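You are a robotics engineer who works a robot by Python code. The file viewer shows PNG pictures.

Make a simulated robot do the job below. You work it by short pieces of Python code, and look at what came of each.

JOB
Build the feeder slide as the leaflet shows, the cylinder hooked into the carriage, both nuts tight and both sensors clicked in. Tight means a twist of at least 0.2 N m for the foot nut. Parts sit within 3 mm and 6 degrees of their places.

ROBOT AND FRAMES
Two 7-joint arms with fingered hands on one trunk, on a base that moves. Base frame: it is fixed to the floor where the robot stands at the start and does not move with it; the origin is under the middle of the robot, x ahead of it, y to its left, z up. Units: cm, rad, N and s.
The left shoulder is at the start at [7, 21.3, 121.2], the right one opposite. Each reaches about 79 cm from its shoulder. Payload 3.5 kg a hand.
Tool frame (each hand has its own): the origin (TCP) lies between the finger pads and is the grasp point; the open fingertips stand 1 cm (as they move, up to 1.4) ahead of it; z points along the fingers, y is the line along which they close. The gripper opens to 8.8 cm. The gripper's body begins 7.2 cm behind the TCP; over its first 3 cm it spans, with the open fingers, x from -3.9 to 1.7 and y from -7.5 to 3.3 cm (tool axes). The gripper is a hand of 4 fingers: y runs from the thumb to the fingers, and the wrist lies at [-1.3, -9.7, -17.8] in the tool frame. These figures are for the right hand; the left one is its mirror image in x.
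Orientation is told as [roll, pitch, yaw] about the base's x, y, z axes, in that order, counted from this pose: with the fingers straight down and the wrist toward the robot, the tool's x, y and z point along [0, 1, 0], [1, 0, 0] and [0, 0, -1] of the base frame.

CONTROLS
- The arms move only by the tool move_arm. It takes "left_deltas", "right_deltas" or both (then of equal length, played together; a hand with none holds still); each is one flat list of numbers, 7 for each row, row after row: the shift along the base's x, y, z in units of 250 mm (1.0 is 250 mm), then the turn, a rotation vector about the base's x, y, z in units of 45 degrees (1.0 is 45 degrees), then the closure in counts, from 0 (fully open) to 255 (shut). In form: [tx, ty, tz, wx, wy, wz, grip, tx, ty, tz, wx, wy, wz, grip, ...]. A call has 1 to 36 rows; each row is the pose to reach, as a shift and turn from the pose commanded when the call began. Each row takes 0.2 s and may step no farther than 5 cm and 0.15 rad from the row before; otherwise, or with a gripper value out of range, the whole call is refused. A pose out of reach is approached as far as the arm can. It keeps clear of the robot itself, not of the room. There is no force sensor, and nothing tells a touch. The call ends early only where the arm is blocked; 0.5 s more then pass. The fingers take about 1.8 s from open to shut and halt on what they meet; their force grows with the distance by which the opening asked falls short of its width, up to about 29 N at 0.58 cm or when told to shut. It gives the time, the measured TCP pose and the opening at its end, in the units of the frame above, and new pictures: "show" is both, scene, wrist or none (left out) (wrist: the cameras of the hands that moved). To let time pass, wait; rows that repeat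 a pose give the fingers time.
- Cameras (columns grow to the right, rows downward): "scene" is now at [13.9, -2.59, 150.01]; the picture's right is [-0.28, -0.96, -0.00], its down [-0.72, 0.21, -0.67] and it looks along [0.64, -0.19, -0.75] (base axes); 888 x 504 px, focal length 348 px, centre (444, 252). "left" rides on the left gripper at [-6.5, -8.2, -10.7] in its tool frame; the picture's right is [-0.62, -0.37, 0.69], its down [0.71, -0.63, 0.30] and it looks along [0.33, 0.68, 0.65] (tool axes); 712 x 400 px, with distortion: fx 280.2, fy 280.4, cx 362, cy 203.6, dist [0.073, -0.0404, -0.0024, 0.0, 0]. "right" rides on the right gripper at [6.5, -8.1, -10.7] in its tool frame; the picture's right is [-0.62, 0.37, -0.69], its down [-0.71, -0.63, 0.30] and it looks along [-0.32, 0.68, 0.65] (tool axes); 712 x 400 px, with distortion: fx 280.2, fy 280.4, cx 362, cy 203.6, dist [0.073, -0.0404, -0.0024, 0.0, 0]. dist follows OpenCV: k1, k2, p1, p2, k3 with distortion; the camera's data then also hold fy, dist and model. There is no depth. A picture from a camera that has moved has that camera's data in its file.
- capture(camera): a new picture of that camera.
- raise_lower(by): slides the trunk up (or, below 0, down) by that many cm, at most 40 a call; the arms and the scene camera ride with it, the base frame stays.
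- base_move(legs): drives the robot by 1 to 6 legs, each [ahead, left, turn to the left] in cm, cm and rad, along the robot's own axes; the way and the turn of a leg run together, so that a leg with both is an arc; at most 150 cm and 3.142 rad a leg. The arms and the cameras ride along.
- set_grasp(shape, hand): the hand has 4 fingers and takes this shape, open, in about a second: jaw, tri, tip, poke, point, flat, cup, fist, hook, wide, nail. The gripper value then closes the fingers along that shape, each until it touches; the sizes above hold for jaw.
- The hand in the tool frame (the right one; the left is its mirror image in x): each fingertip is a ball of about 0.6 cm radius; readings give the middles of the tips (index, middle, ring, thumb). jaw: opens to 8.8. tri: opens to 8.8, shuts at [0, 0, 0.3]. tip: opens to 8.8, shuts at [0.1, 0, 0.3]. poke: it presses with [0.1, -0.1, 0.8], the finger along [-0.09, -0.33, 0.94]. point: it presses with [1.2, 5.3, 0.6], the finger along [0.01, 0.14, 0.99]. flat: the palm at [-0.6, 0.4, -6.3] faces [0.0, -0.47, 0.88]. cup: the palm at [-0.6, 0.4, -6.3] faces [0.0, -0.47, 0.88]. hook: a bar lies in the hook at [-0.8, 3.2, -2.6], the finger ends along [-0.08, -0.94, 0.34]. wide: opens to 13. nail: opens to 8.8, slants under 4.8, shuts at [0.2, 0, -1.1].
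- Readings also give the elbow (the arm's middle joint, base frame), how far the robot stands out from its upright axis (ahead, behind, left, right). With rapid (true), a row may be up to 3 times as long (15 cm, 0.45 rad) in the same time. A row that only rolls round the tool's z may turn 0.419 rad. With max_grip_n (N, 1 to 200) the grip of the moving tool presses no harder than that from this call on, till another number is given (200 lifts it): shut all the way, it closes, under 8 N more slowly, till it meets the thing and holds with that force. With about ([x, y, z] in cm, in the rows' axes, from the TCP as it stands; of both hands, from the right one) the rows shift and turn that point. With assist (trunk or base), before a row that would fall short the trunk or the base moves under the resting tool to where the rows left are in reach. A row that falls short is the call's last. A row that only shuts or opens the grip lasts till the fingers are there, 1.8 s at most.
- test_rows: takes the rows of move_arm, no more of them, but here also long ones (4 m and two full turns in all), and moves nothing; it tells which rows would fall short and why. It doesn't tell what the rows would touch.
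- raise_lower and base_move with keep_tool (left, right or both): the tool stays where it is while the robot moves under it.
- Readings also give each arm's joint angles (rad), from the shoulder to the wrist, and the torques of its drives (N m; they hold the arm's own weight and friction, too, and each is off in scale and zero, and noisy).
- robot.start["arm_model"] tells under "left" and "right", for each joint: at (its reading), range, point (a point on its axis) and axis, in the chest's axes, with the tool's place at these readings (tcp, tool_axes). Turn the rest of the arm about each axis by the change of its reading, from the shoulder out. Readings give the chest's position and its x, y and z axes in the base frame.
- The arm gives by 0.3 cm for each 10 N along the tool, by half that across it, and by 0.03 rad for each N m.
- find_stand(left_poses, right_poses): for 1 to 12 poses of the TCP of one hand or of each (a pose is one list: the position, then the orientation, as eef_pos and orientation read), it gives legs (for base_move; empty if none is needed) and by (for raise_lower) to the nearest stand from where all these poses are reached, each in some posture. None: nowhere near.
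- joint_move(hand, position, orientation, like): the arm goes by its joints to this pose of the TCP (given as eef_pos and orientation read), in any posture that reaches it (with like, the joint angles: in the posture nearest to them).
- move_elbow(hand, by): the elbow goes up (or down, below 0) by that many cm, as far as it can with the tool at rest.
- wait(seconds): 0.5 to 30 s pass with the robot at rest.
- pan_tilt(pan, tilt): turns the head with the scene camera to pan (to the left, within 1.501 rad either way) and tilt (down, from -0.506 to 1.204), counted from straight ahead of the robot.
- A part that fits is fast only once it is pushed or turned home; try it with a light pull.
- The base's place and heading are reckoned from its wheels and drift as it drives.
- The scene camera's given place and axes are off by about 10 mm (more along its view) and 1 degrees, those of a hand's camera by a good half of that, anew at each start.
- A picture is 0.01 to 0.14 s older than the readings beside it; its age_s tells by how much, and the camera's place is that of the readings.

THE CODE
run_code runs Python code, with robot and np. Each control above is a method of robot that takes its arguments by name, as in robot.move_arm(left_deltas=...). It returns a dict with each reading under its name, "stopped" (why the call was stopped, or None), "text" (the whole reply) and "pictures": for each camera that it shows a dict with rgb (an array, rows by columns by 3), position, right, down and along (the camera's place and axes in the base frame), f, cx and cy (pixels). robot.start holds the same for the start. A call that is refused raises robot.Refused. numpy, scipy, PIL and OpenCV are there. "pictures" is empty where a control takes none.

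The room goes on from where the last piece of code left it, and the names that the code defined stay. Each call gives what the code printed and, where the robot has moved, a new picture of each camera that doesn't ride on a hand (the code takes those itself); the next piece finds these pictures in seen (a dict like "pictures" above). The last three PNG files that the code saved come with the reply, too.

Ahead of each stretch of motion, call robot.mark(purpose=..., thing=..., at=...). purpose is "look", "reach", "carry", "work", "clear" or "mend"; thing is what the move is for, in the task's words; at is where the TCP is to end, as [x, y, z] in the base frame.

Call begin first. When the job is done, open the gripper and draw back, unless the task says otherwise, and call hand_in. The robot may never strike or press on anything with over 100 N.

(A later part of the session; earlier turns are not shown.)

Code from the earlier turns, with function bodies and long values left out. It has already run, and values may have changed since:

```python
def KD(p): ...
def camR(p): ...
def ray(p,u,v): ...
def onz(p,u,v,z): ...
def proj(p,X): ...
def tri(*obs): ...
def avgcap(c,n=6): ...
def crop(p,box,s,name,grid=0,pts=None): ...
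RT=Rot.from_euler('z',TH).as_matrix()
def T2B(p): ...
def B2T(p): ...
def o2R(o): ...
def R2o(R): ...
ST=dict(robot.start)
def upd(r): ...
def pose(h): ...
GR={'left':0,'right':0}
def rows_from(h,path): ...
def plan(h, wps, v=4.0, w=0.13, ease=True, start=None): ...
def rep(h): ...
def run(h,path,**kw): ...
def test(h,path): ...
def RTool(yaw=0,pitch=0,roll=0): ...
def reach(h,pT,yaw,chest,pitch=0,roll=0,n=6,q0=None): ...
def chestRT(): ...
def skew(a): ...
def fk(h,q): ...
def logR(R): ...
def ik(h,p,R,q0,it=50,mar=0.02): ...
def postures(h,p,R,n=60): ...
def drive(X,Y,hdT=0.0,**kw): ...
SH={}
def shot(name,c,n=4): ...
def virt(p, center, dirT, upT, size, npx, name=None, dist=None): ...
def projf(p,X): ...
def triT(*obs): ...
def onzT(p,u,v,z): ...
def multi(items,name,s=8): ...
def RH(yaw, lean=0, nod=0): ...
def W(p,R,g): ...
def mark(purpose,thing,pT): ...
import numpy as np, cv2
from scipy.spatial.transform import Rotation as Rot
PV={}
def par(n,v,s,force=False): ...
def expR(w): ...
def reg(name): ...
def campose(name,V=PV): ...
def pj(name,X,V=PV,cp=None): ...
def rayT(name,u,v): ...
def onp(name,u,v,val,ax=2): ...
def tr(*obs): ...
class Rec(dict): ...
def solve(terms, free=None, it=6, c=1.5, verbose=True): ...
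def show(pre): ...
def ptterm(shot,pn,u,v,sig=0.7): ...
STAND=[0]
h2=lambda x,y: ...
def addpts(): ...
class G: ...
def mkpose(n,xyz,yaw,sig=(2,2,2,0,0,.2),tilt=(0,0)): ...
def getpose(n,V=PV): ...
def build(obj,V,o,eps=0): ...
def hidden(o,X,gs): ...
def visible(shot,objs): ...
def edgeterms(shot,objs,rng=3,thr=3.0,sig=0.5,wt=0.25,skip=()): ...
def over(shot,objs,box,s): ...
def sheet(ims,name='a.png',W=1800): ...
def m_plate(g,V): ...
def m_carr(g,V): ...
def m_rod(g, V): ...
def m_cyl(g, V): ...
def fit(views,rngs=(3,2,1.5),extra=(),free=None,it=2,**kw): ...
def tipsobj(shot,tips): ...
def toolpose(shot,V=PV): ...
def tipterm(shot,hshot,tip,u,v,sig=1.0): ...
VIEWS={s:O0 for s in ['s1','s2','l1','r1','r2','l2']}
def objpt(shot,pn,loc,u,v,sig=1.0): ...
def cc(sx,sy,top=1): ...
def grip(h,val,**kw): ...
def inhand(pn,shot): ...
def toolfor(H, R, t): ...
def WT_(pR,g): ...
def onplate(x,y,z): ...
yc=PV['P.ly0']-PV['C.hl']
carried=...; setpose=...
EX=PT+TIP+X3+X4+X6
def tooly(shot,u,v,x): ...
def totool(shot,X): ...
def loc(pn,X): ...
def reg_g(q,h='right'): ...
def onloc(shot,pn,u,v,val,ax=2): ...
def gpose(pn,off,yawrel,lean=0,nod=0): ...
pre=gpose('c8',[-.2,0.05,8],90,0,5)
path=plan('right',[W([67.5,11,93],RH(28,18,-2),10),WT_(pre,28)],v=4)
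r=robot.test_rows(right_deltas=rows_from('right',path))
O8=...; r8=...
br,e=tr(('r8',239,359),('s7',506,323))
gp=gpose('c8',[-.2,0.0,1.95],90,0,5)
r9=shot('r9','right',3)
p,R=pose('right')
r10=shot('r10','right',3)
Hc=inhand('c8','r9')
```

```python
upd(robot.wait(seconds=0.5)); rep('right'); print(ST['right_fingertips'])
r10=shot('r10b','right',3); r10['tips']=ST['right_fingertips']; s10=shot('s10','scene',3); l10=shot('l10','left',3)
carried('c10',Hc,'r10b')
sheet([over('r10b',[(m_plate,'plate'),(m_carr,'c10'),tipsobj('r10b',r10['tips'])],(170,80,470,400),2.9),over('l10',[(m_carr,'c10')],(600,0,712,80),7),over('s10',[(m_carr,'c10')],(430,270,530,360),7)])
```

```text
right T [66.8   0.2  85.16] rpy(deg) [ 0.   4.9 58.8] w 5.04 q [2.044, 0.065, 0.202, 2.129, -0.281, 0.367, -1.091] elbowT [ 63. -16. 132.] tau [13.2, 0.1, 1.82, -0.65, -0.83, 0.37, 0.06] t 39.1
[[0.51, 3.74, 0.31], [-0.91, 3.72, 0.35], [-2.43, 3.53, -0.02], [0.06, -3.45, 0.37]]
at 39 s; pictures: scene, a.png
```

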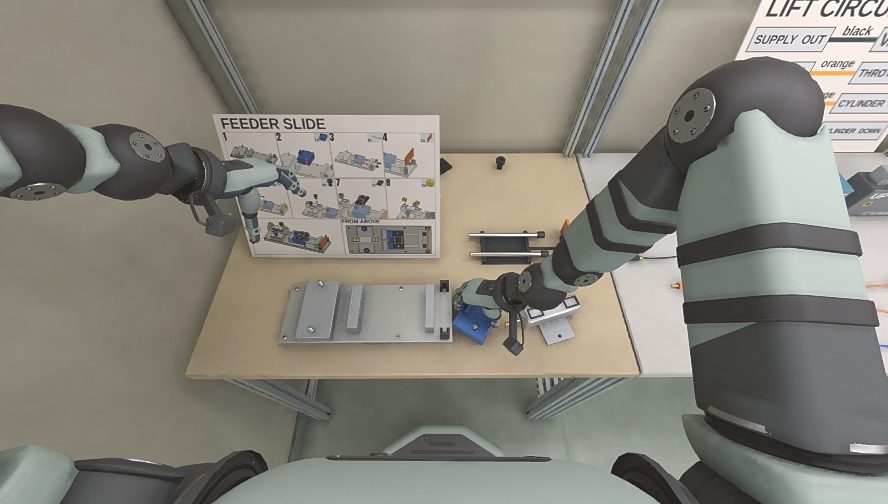

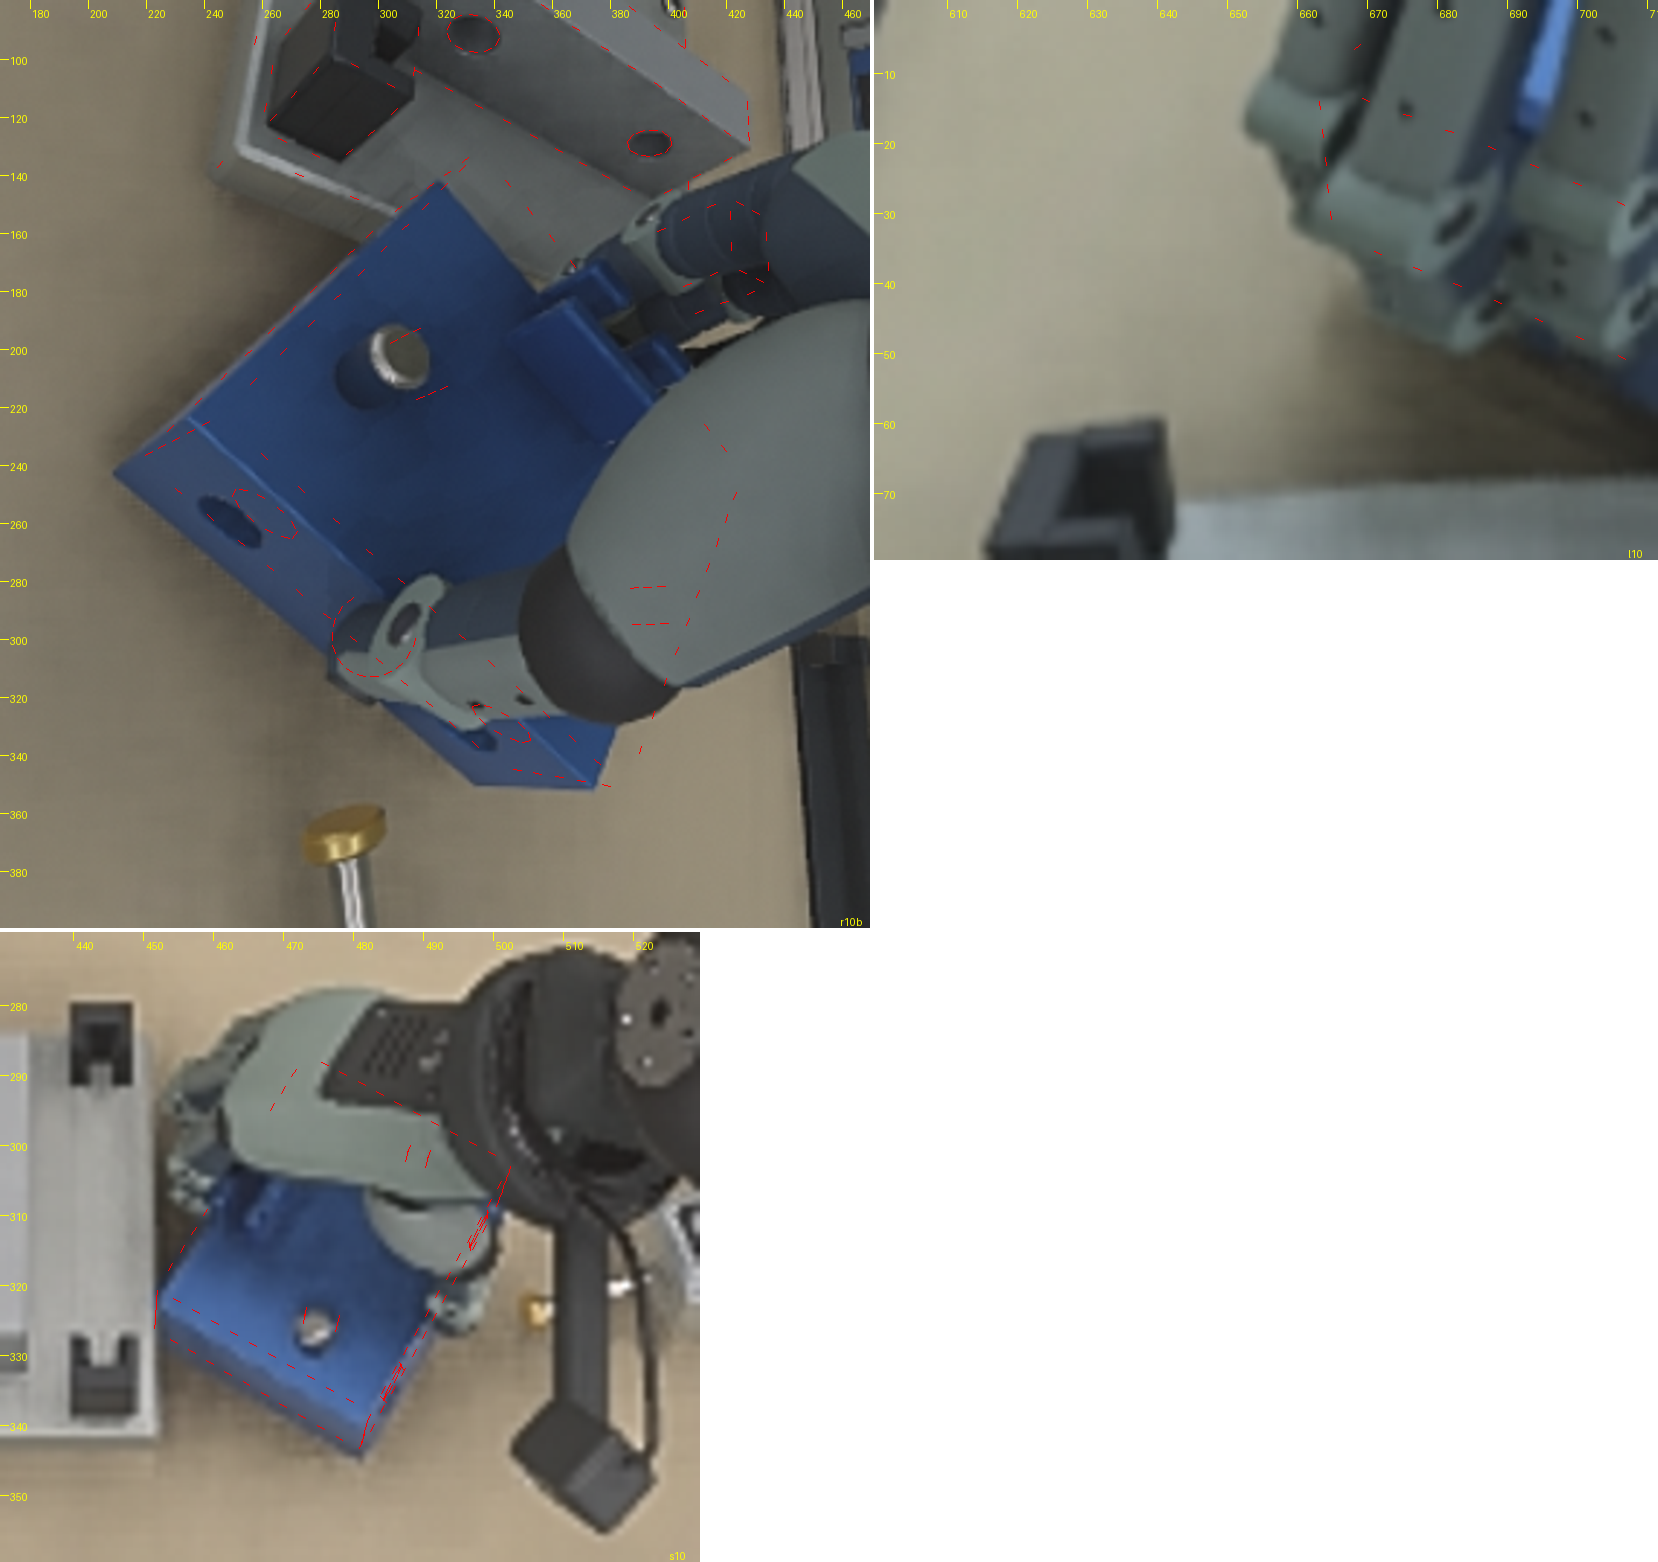

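```python
np.set_printoptions(suppress=True)
def fitpose(pn,pts,shot,fn=None,objs=(),rngs=(2,1.5),**kw):
    X=[objpt(s,pn,l,u,v) for s,l,u,v in pts]; fr=lambda k:k.startswith(pn+'.')
    if X: solve(X,free=fr,c=100,verbose=False)
    if fn: fit({s:list(objs)+[(fn,pn)] for s in ([shot] if isinstance(shot,str) else shot)},rngs=rngs,extra=X,free=fr,**kw)
    show(pn+'.'); print([f(PV).round(1) for f in X])
TM2=[(352,180),(362,165),(385,148),(445,122),(470,120),(712,185),(712,400),(590,400),(485,285),(400,320),(380,332),(335,334),(295,326),(279,315),(282,290),(315,274),(345,275),(360,262),(380,228),(405,205),(385,190),(372,168)]
SH['r10b']['mask']=[TM2]
fitpose('c10',[('r10b',cc(-1,1),321,142),('r10b',cc(-1,-1),234.5,223.5),('r10b',cc(-1,-1,0),208,242.5),('r10b',cc(1,-1),374.5,351.5),('r10b',cc(1,-1,0),333,350)],'r10b',m_carr)
Hc=inhand('c10','r10b'); print('tips in carriage',[(Hc[0].T@(np.array(t)-Hc[1])).round(2) for t in r10['tips']])
R,t=getpose('c10'); print('bottom corners',[(t+R@[a*4.17,b*3.28,0]).round(2) for a in(1,-1) for b in (1,-1)])
print('H',np.degrees(logR(Hc[0]@inhand('c8','r9')[0].T)).round(1),Hc[1].round(2),inhand('c8','r9')[1].round(2))
```

```text
n 82 median|r| 0.48 rms 0.95
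n 81 median|r| 0.46 rms 0.82
c10.x=66.85(0.02) c10.y=-0.12(0.01) c10.z=82.49(0.03) c10.rx=-0.0790(0.0058) c10.ry=-0.0433(0.0049) c10.a=-0.5760(0.0026)
[array([-0.1, -0.6]), array([-0.5, -0.8]), array([-0.4,  0.4]), array([0.2, 0.3]), array([0.2, 0.6])]
tips in carriage [array([-0.75,  3.74,  2.37]), array([0.67, 3.77, 2.28]), array([2.21, 3.64, 2.59]), array([-0.05, -3.43,  2.34])]
bottom corners [array([72.14,  0.36, 82.41]), array([68.57, -5.12, 82.93]), array([65.14,  4.89, 82.05]), array([61.57, -0.59, 82.57])]
H [ 4.6 -2.4  1.8] [-0.21 -0.01  2.68] [-0.18  0.24  1.81]
at 39 s; pictures: none, as the robot has not moved
```

```python
p,R=pose('right')
run('right',[(p+[0,0,z],R,255) for z in (.3,.6,.9,1.2,1.2,1.2)]); print(ST['right_fingertips'])
r11=shot('r11','right',3); r11['tips']=ST['right_fingertips']; r11['mask']=[TM2]
carried('c11',Hc,'r11')
sheet([over('r11',[(m_plate,'plate'),(m_carr,'c11'),tipsobj('r11',r11['tips'])],(170,80,470,400),2.9)])
```

```text
right T [66.69  0.04 86.45] rpy(deg) [ 0.  5. 59.] w 4.99 q [2.087, 0.065, 0.208, 2.155, -0.272, 0.354, -1.075] elbowT [ 62. -16. 133.] tau [12.97, 0.61, 1.96, -1.03, -1.0, 0.36, 0.08] t 40.3
[[0.51, 3.74, 0.31], [-0.91, 3.72, 0.35], [-2.28, 3.6, -0.03], [0.06, -3.45, 0.37]]
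at 40 s; pictures: scene, a.png
```

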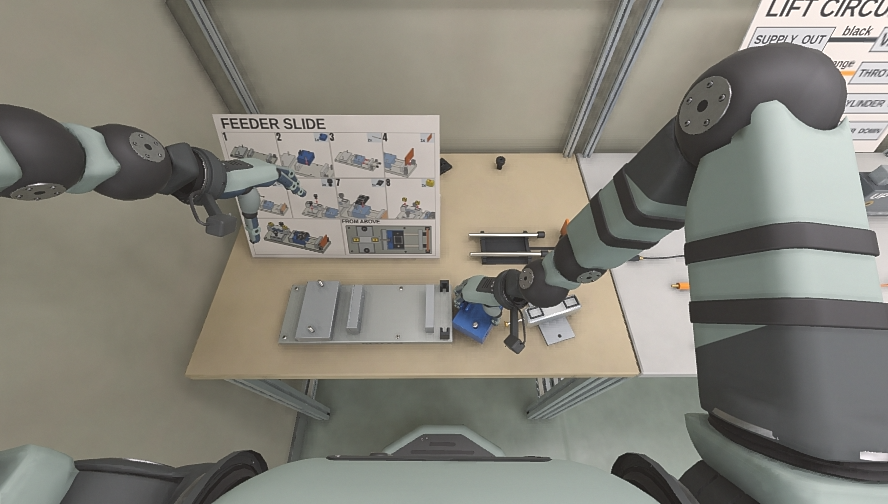

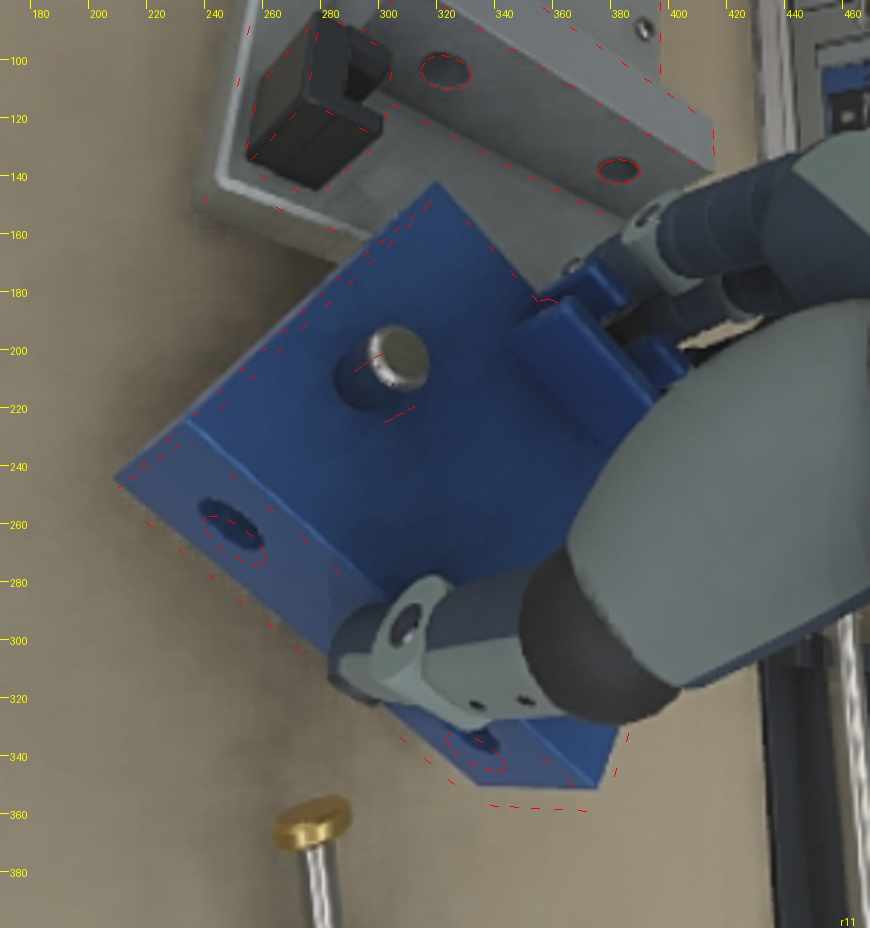

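```python
MNT={}
for n,p in SH.items():
    if 'tcp' in p: 
        o=p['Rt'].T@(p['position']-p['tcp']); Rm=p['Rt'].T@camR(p); print(n,o.round(2),logR(Rm).round(4))
```

```text
l1 [ -6.56  -8.16 -10.61] [-0.7867 -0.763  -2.2421]
r1 [  6.45  -7.94 -10.76] [-0.7804  0.7632  2.2419]
r2 [  6.56  -8.14 -10.75] [-0.7832  0.7609  2.2418]
l2 [ -6.39  -8.08 -10.67] [-0.7867 -0.7633 -2.2417]
r3 [  6.58  -8.21 -10.55] [-0.7826  0.7658  2.2429]
l3 [ -6.38  -8.08 -10.66] [-0.787  -0.7639 -2.2415]
r4 [  6.43  -8.11 -10.8 ] [-0.7825  0.76    2.2416]
r5 [  6.47  -8.12 -10.71] [-0.7853  0.7595  2.24  ]
r6 [  6.38  -8.13 -10.59] [-0.7865  0.7651  2.2392]
l6 [ -6.43  -8.13 -10.65] [-0.7859 -0.7655 -2.2393]
r7 [  6.43  -7.9  -10.71] [-0.7835  0.7594  2.2449]
l7 [ -6.44  -8.06 -10.64] [-0.7883 -0.7645 -2.2425]
r8 [  6.4   -8.09 -10.68] [-0.785   0.7628  2.2392]
l8 [ -6.44  -8.06 -10.63] [-0.7884 -0.7644 -2.2426]
r9 [  6.37  -8.12 -10.83] [-0.7827  0.7627  2.2419]
r10 [  6.49  -8.05 -10.75] [-0.7831  0.7636  2.2433]
r10b [  6.35  -8.2  -10.75] [-0.7823  0.7612  2.2421]
l10 [ -6.44  -8.06 -10.64] [-0.7883 -0.7641 -2.2426]
r11 [  6.56  -7.97 -10.66] [-0.7837  0.7618  2.2432]
at 40 s; pictures: none, as the robot has not moved
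```

```python
for h in ('left','right'):
    ps=[p for p in SH.values() if p['cam']==h]
    if h=='left': ps=[SH[k] for k in('l1','l2','l6','l7')]
    o=np.mean([p['Rt'].T@(p['position']-p['tcp']) for p in ps],0); Rm=Rot.from_matrix([p['Rt'].T@camR(p) for p in ps]).mean().as_matrix()
    MNT[h]=(o,Rm); print(h,o)
MNT['left']=(MNT['right'][0]*[-1,1,1],MNT['left'][1])
def camtool(p,h):
    R=camR(p)@MNT[h][1].T; return np.array(p['position'])-R@MNT[h][0],R
for n,p in SH.items():
    if 'tcp' in p: p['tcp'],p['Rt']=camtool(p,p['cam']); p['piv']=B2T(p['tcp'])
def sync(h,p=None):
    if p is None: p=robot.capture(camera=h)['pictures'][h]
    t,R=camtool(p,h); ST[h+'_eef_pos']=t; ST[h+'_orientation']=R2o(R)
def shot(name,c,n=3,mask=None):
    p=avgcap(c,n)
    if c!='scene': p['tcp'],p['Rt']=camtool(p,c); sync(c,p); p['tips']=ST[c+'_fingertips']
    p['cam']=c; p['stand']=STAND[0]; SH[name]=p
    if mask is not None: p['mask']=mask
    return p
SH['r9']['mask']=[TM2,[(300,320),(340,320),(340,345),(320,345)]]
VIEWS.update(r9=O8[:1])
T0=fit(VIEWS,rngs=(1.5,),extra=EX,skip=('rod',),it=3)
for c in ('right','left','plate'): show(c)
print({n:np.array([PV[f'{n}.t{i}'] for i in range(3)]).round(2) for n in VIEWS})
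carried('c11',inhand('c10','r10b'),'r11'); fitpose('c11',[],'r11',m_carr,rngs=(3,2,1.5))
Hc=inhand('c11','r11'); print(Hc[1],inhand('c10','r10b')[1])
sync('right')
R11,t11=getpose('c11')
GAP=2.4
w=[toolfor(Hc,R11,t11+[0,0,3]),toolfor(Hc,expR([0,0,-.35]),np.array([67.5,3,88.3])),toolfor(Hc,*onplate(0,yc-GAP-1.5,4.6)),toolfor(Hc,*onplate(0,yc-GAP,1.2))]
print([(a[0].round(1),np.degrees(R2o(a[1])).round(1)) for a in w], 'yc',yc, 'gap to right block',yc-GAP-1.5-3.28-PV['P.ry1'])
path=plan('right',[WT_(a,255) for a in w],v=2.2,w=0.08)
r=robot.test_rows(right_deltas=rows_from('right',path)); print(r['text'])
print(np.array([B2T(p) for p,_,_ in path]).round(1))
```

```text
left [ -6.45686528  -8.1078575  -10.64064171]
right [  6.45516472  -8.08126721 -10.71062186]
n 3936 median|r| 0.39 rms 0.81
right.t0=0.65(0.03) right.r0=-0.0060(0.0014) right.t1=0.78(0.04) right.r1=0.0056(0.0013) right.t2=0.51(0.06) right.r2=0.0046(0.0013)
left.t0=0.02(0.06) left.r0=0.0007(0.0016) left.t1=-0.43(0.05) left.r1=-0.0172(0.0022) left.t2=-0.22(0.08) left.r2=-0.0008(0.0016)
plate.x=68.05(0.05) plate.y=21.46(0.21) plate.z=83.52(0.05) plate.rx=0.0000(0.0000) plate.ry=0.0000(0.0000) plate.a=0.0108(0.0012)
{'s1': array([ 0.02, -0.01, -0.01]), 's2': array([-0.01,  0.  ,  0.01]), 'l1': array([ 0.09, -0.  ,  0.02]), 'r1': array([ 0.01,  0.01, -0.01]), 'r2': array([0.03, 0.05, 0.02]), 'l2': array([-0.04, -0.02,  0.01]), 'r3': array([-0.05, -0.08,  0.04]), 's3': array([-0.01,  0.  ,  0.01]), 'r4': array([ 0.04,  0.04, -0.03]), 'r6': array([-0.03,  0.02,  0.01]), 'l6': array([-0.03,  0.01,  0.  ]), 'r7': array([-0.03, -0.02, -0.05]), 'r8': array([ 0.  , -0.04, -0.02]), 's8': array([-0.  ,  0.  , -0.01]), 'r9': array([-0.  ,  0.02, -0.01])}
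n 74 median|r| 0.37 rms 1.18
n 72 median|r| 0.37 rms 0.91
n 72 median|r| 0.38 rms 0.91
c11.x=66.72(0.02) c11.y=0.02(0.02) c11.z=83.70(0.04) c11.rx=-0.0821(0.0064) c11.ry=-0.0522(0.0056) c11.a=-0.5690(0.0029)
[]
[-0.13253589  0.13138703  2.68315447] [-0.10721673  0.11984319  2.70097224]
[(array([66.7,  0.2, 89.4]), array([ 0. ,  5.1, 58.9])), (array([67.5,  2.9, 91. ]), array([ 2.9,  0.3, 71.6])), (array([68.1, 15.7, 90.8]), array([ 2.9,  0.3, 92.2])), (array([68.1, 17.2, 87.4]), array([ 2.9,  0.3, 92.2]))] yc -1.7093053214002716 gap to right block 2.2787072148797183
every row is in reach
right fingertips at the last pose, as now bent (base frame): [[70.7, -3.1, 87.1], [72.0, -3.5, 87.0], [73.3, -4.0, 87.3], [69.0, -10.1, 87.1]]
[[66.7  0.2 87.8]
 [66.7  0.2 89.5]
 [66.8  0.6 90.2]
 [67.1  1.6 90.8]
 [67.4  2.8 91. ]
 [67.7  4.3 91. ]
 [67.8  6.4 91. ]
 [68.   8.9 91. ]
 [68.  11.4 90.9]
 [68.1 13.6 90.9]
 [68.1 15.4 90.8]
 [68.1 16.4 90. ]
 [68.1 17.  88.3]
 [68.1 17.2 87.4]]
at 40 s; pictures: scene
```

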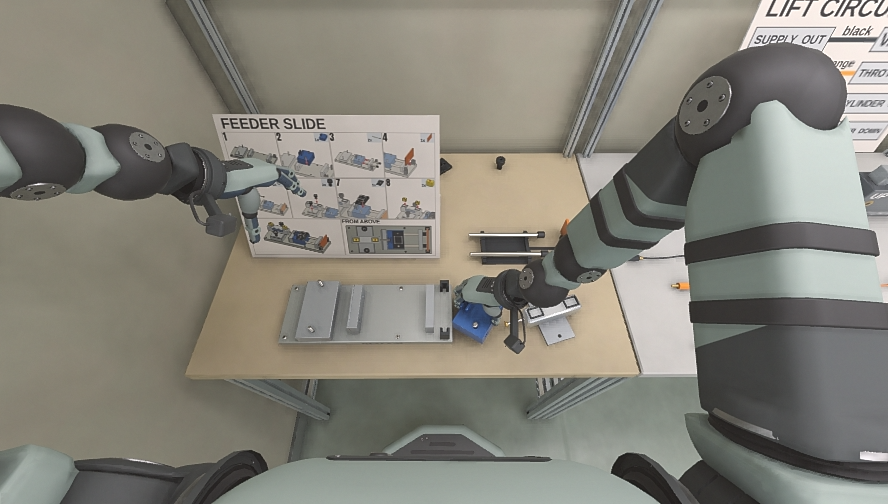

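```python
mark('carry','carriage',w[-1][0]-[0,0,1.2])
run('right',path)
r12=shot('r12','right',mask=[TM2]); s12=shot('s12','scene'); l12=shot('l12','left')
carried('c12',Hc,'r12'); O12=[(m_plate,'plate'),(m_carr,'c12')]
print(ST['right_fingertips'])
sheet([over('r12',O12,(100,0,520,400),2.5),over('l12',O12,(520,60,712,330),3.7)])
```

```text
right T [68.37 17.32 87.31] rpy(deg) [ 2.7  0.3 92.1] w 5.01 q [1.972, -0.236, 0.421, 1.641, -0.326, -0.155, -1.162] elbowT [ 63.  -6. 130.] tau [15.27, 2.56, 2.8, -3.21, -1.17, 0.4, 0.05] t 43.6
[[0.51, 3.74, 0.31], [-0.91, 3.72, 0.35], [-2.14, 3.65, -0.01], [0.06, -3.45, 0.37]]
at 44 s; pictures: scene, a.png
```

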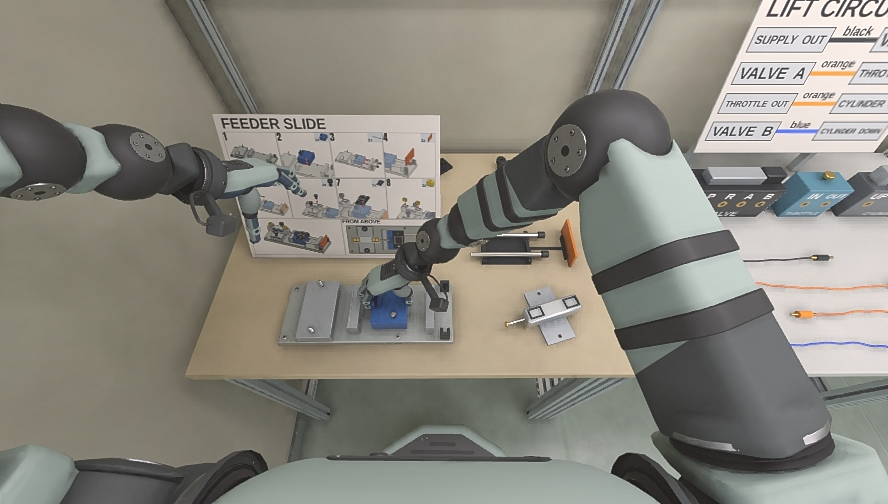

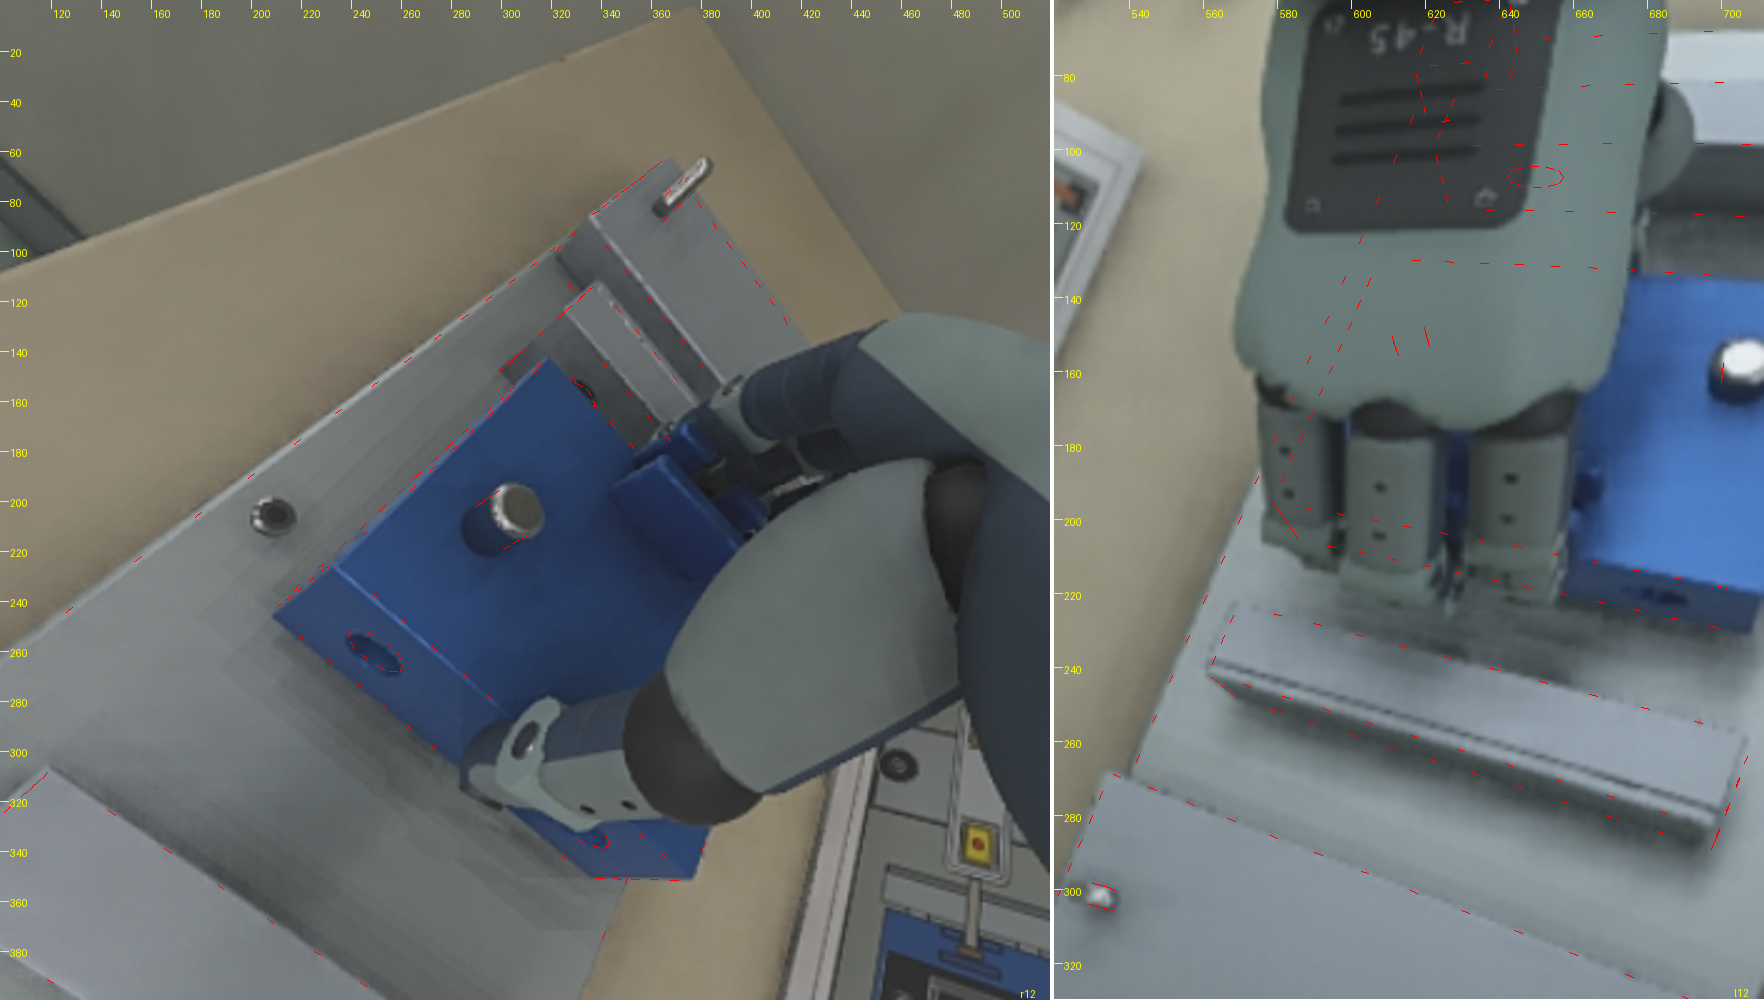

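```python
SH['l12']['mask']=[[(566,0),(695,0),(695,115),(678,120),(662,175),(668,200),(660,228),(595,228),(568,205),(562,150)]]+SH['l1']['mask']
def fitlocal(views,pn,rngs=(2.5,1.5,1.5),extra=(),**kw):
    fr=lambda k:k.split('.')[0] in views or k.split('.')[0] in ([pn] if isinstance(pn,str) else pn)
    return fit(views,rngs=rngs,extra=extra,free=fr,**kw)
def relplate(pn):
    R,t=getpose(pn); Rp,tp=getpose('plate'); d=Rp.T@(t-tp); w=np.degrees(logR(Rp.T@R)); print(pn,'in plate',d.round(3),'deg',w.round(2)); return d,w
fitlocal({'r12':O12,'l12':O12},'c12'); relplate('c12'); show('r12'); show('l12')
fitlocal({'r12':O12},'c12'); relplate('c12'); 
fitlocal({'r12':O12,'l12':O12},'c12',rngs=(1.5,));
def cmdmove(h,dp=(0,0,0),dw=(0,0,0),n=1,g=None,**kw):
    # pure increments on the commanded pose (table frame), n equal rows
    rows=[]
    for i in range(1,n+1): rows+=list(T2B(dp)*i/n/25)+list(T2B(dw)*i/n/(np.pi/4))+[GR[h] if g is None else g]
    r=upd(robot.move_arm(**{h+'_deltas':[float(x) for x in rows]},**kw))
    if g is not None: GR[h]=g
    if r['stopped']: print('STOPPED',r['stopped'])
    sync(h); rep(h); return r
rep('right')
```

```text
n 284 median|r| 0.85 rms 1.38
n 284 median|r| 0.64 rms 0.97
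n 298 median|r| 0.6 rms 0.96
c12 in plate [ 0.278 -4.181  1.06 ] deg [ 0.08 -0.4   0.32]
r12.t0=0.07(0.01) r12.r0=-0.0016(0.0013) r12.t1=-0.01(0.01) r12.r1=-0.0002(0.0014) r12.t2=-0.09(0.02) r12.r2=0.0011(0.0008)
l12.t0=-0.04(0.03) l12.r0=0.0002(0.0011) l12.t1=0.01(0.03) l12.r1=0.0011(0.0011) l12.t2=0.01(0.03) l12.r2=-0.0006(0.0012)
n 174 median|r| 0.64 rms 1.29
n 171 median|r| 0.52 rms 0.89
n 173 median|r| 0.53 rms 0.93
c12 in plate [ 0.297 -4.157  1.045] deg [ 0.81 -0.82  0.28]
n 299 median|r| 0.57 rms 0.95
right T [68.26 17.15 87.42] rpy(deg) [ 2.7  0.2 92.1] w 5.01 q [1.972, -0.236, 0.421, 1.641, -0.326, -0.155, -1.162] elbowT [ 63.  -6. 130.] tau [15.27, 2.56, 2.8, -3.21, -1.17, 0.4, 0.05] t 43.6
at 44 s; pictures: none, as the robot has not moved
```

```python
d,wv=relplate('c12'); Hc=inhand('c12','r12')
rows=[]
for f,fz in [(.6,.35),(1,.7),(1,.92),(1,1.0)]:
    rows+=list(T2B([-d[0]*f,0.1*f,-(d[2]+.04)*fz])/25)+list(T2B(-np.radians(wv)*f)/(np.pi/4))+[255]
upd(robot.move_arm(right_deltas=[float(x) for x in rows])); rep('right')
shot('r13','right',mask=[TM2]); shot('l13','left',mask=SH['l12']['mask'])
carried('c13',Hc,'r13'); O13=[(m_plate,'plate'),(m_carr,'c13')]
fitlocal({'r13':O13,'l13':O13},'c13'); relplate('c13')
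sheet([over('r13',O13,(180,60,420,380),3.3),over('l13',O13,(600,100,712,300),5)])
```

```text
c12 in plate [ 0.295 -4.161  1.053] deg [ 0.83 -0.69  0.32]
right T [67.97 17.35 86.41] rpy(deg) [ 3.7  1.  92.1] w 5.02 q [1.929, -0.211, 0.468, 1.621, -0.255, -0.175, -1.19] elbowT [ 63.  -7. 129.] tau [13.43, 1.33, 2.81, -3.73, -0.86, 0.39, 0.11] t 44.7
n 294 median|r| 0.57 rms 1.17
n 294 median|r| 0.52 rms 0.93
n 297 median|r| 0.54 rms 0.94
c13 in plate [-0.051 -4.062  0.113] deg [ 0.38  0.02 -0.67]
at 45 s; pictures: scene, a.png
```

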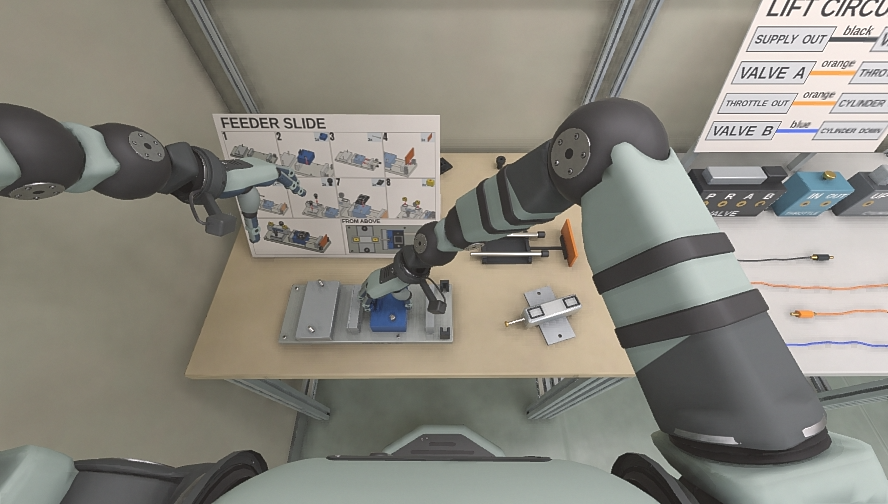

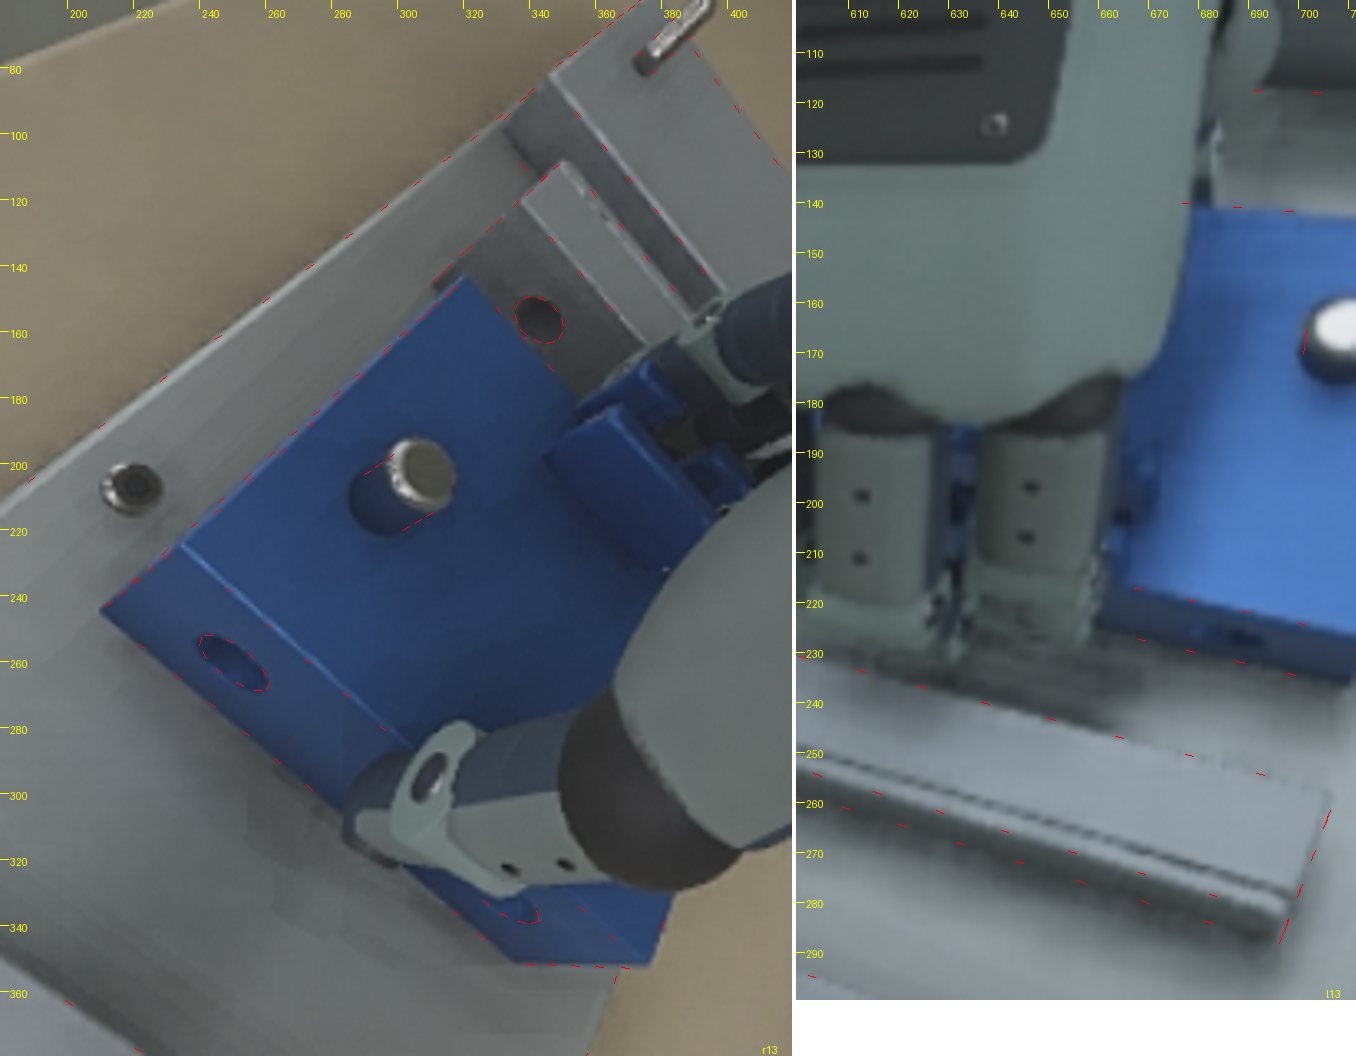

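```python
cmdmove('right',(0.05,0,-0.14),(0,0,np.radians(0.5)))
mark('clear','carriage',B2T(pose('right')[0]))
grip('right',34)
shot('r14','right',mask=[SH['r8']['mask'][0],TM2]); shot('l14','left',mask=SH['l12']['mask']+[[(590,220),(665,220),(665,250),(590,250)]]); shot('s14','scene',mask=[[(358,285),(400,245),(560,90),(888,0),(888,504),(640,504),(590,210),(450,265),(452,315),(425,312),(410,298),(358,305)]])
setpose('c14',*getpose('c13'),sig=(1,1,1,0,0,.3)); PV['c14.rx']=PV['c14.ry']=0; O14=[(m_plate,'plate'),(m_carr,'c14')]
fitlocal({'r14':O14,'l14':O14,'s14':O14},'c14'); relplate('c14')
Rp,tp=getpose('plate'); Rt,ot=toolpose('r14'); print([(Rp.T@(ot+Rt@t-tp)).round(2) for t in ST['right_fingertips']])
sheet([over('r14',O14,(180,60,420,380),3.3),over('s14',O14,(335,270,440,350),8)])
```

```text
right T [68.   17.3  86.46] rpy(deg) [ 3.6  0.9 92.7] w 5.0 q [1.923, -0.211, 0.464, 1.609, -0.26, -0.187, -1.197] elbowT [ 63.  -7. 129.] tau [13.11, 1.19, 2.07, -4.09, -0.45, 0.4, 0.0] t 45.4
right T [67.94 17.2  86.21] rpy(deg) [ 3.8  1.  92.6] w 8.12 q [1.922, -0.213, 0.463, 1.611, -0.258, -0.183, -1.196] elbowT [ 63.  -7. 129.] tau [13.37, 0.97, 3.36, -3.36, -1.35, 0.48, 0.05] t 47.1
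[[0.5, 5.04, 0.19], [-0.88, 4.65, 0.34], [-2.26, 4.54, -0.09], [0.05, -4.46, 0.34]] None
n 572 median|r| 0.5 rms 1.11
n 568 median|r| 0.49 rms 0.91
n 569 median|r| 0.48 rms 0.88
c14 in plate [-0.031 -4.065  0.094] deg [ 0.    0.   -0.61]
[array([-0.72,  0.66,  2.34]), array([0.66, 0.31, 2.11]), array([2.07, 0.25, 2.45]), array([ 0.05, -8.83,  2.33])]
at 47 s; pictures: scene, a.png
```

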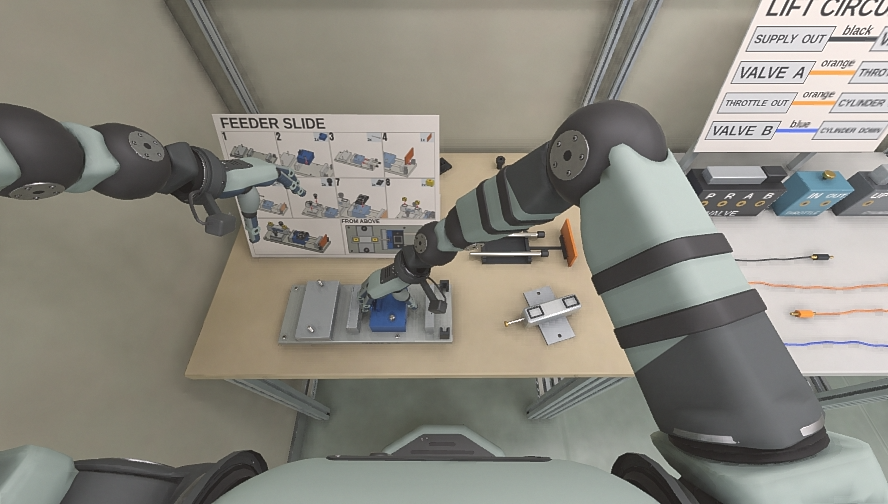

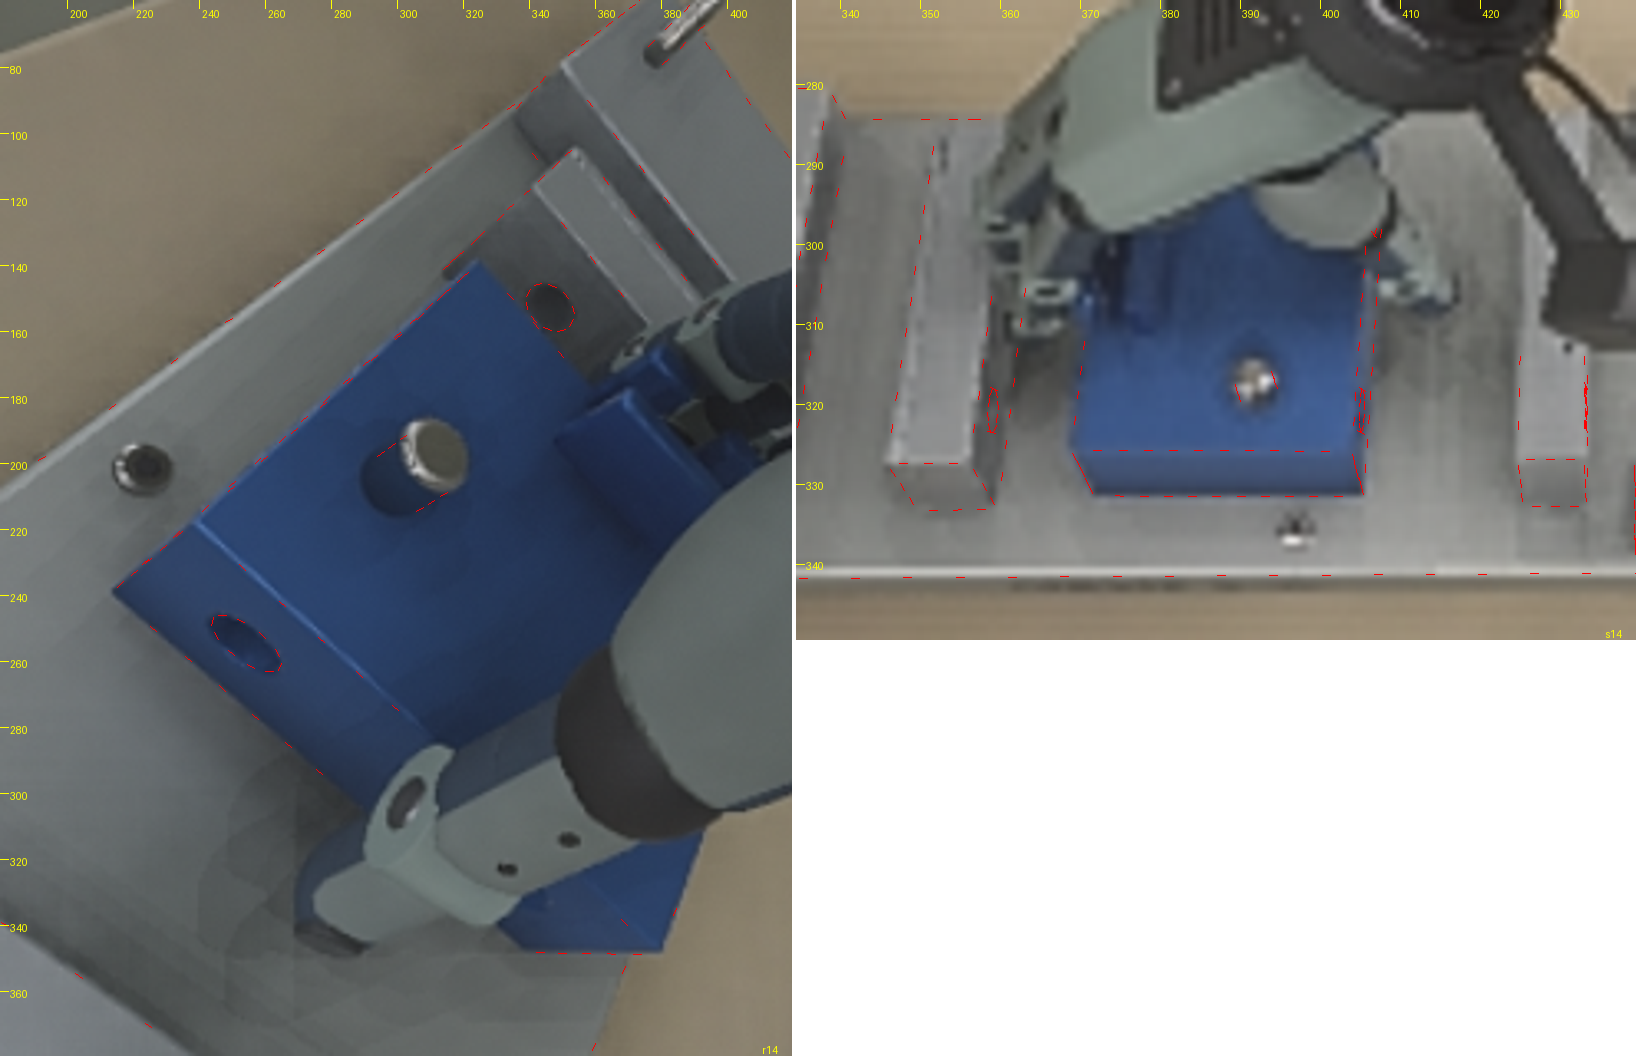

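```python
sync('right'); p,R=pose('right'); pT=B2T(p); RTl=RT.T@R
th=np.array(ST['right_fingertips'][3]); thw=pT+RTl@th
def about(pw,loc,Rn): return pw-Rn@loc,Rn
Rn=lambda a:expR([np.radians(a),0,0])@RTl
w=[about(thw+Rp@[-.02,0.0,0],th,Rn(7)),about(thw+Rp@[-.05,.3,0.02],th,Rn(14)),about(thw+Rp@[-.06,3.3,0.02],th,Rn(14))]
for a in w: print([(Rp.T@(a[0]+a[1]@t-tp)).round(2) for t in ST['right_fingertips']])
mark('work','carriage, push against the left block',w[-1][0])
path=plan('right',[WT_(a,34) for a in w],v=0.7,w=0.07)
run('right',path); print(ST['right_fingertips'])
shot('r15','right',mask=[SH['r8']['mask'][0],TM2]); shot('l15','left'); shot('s15','scene')
R_,t_=onplate(-.03,yc,0.09); setpose('c15',R_,t_,sig=(1,1,.03,0,0,.3)); O15=[(m_plate,'plate'),(m_carr,'c15')]
sheet([over('r15',O15,(160,40,440,380),3),over('s15',O15,(325,265,440,350),8),over('l15',O15,(590,130,712,330),4)])
```

```text
[array([-0.77,  0.63,  3.53]), array([0.61, 0.32, 3.26]), array([2.01, 0.22, 3.6 ]), array([-0.01, -8.78,  2.36])]
[array([-0.81,  0.72,  4.69]), array([0.57, 0.44, 4.38]), array([1.98, 0.3 , 4.71]), array([-0.04, -8.48,  2.38])]
[array([-0.82,  3.72,  4.69]), array([0.56, 3.44, 4.38]), array([1.97, 3.3 , 4.71]), array([-0.05, -5.48,  2.38])]
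right T [67.98 20.4  87.35] rpy(deg) [  3.  -12.7  92.4] w 7.57 q [1.812, -0.115, 0.506, 1.593, -0.4, -0.117, -1.321] elbowT [ 65. -10. 125.] tau [13.32, 0.62, 3.5, -2.41, -1.34, 0.38, 0.02] t 49.5
[[0.54, 4.38, 0.43], [-0.85, 4.44, 0.21], [-2.26, 4.54, -0.09], [0.0, -4.6, 0.24]]
at 50 s; pictures: scene, a.png
```

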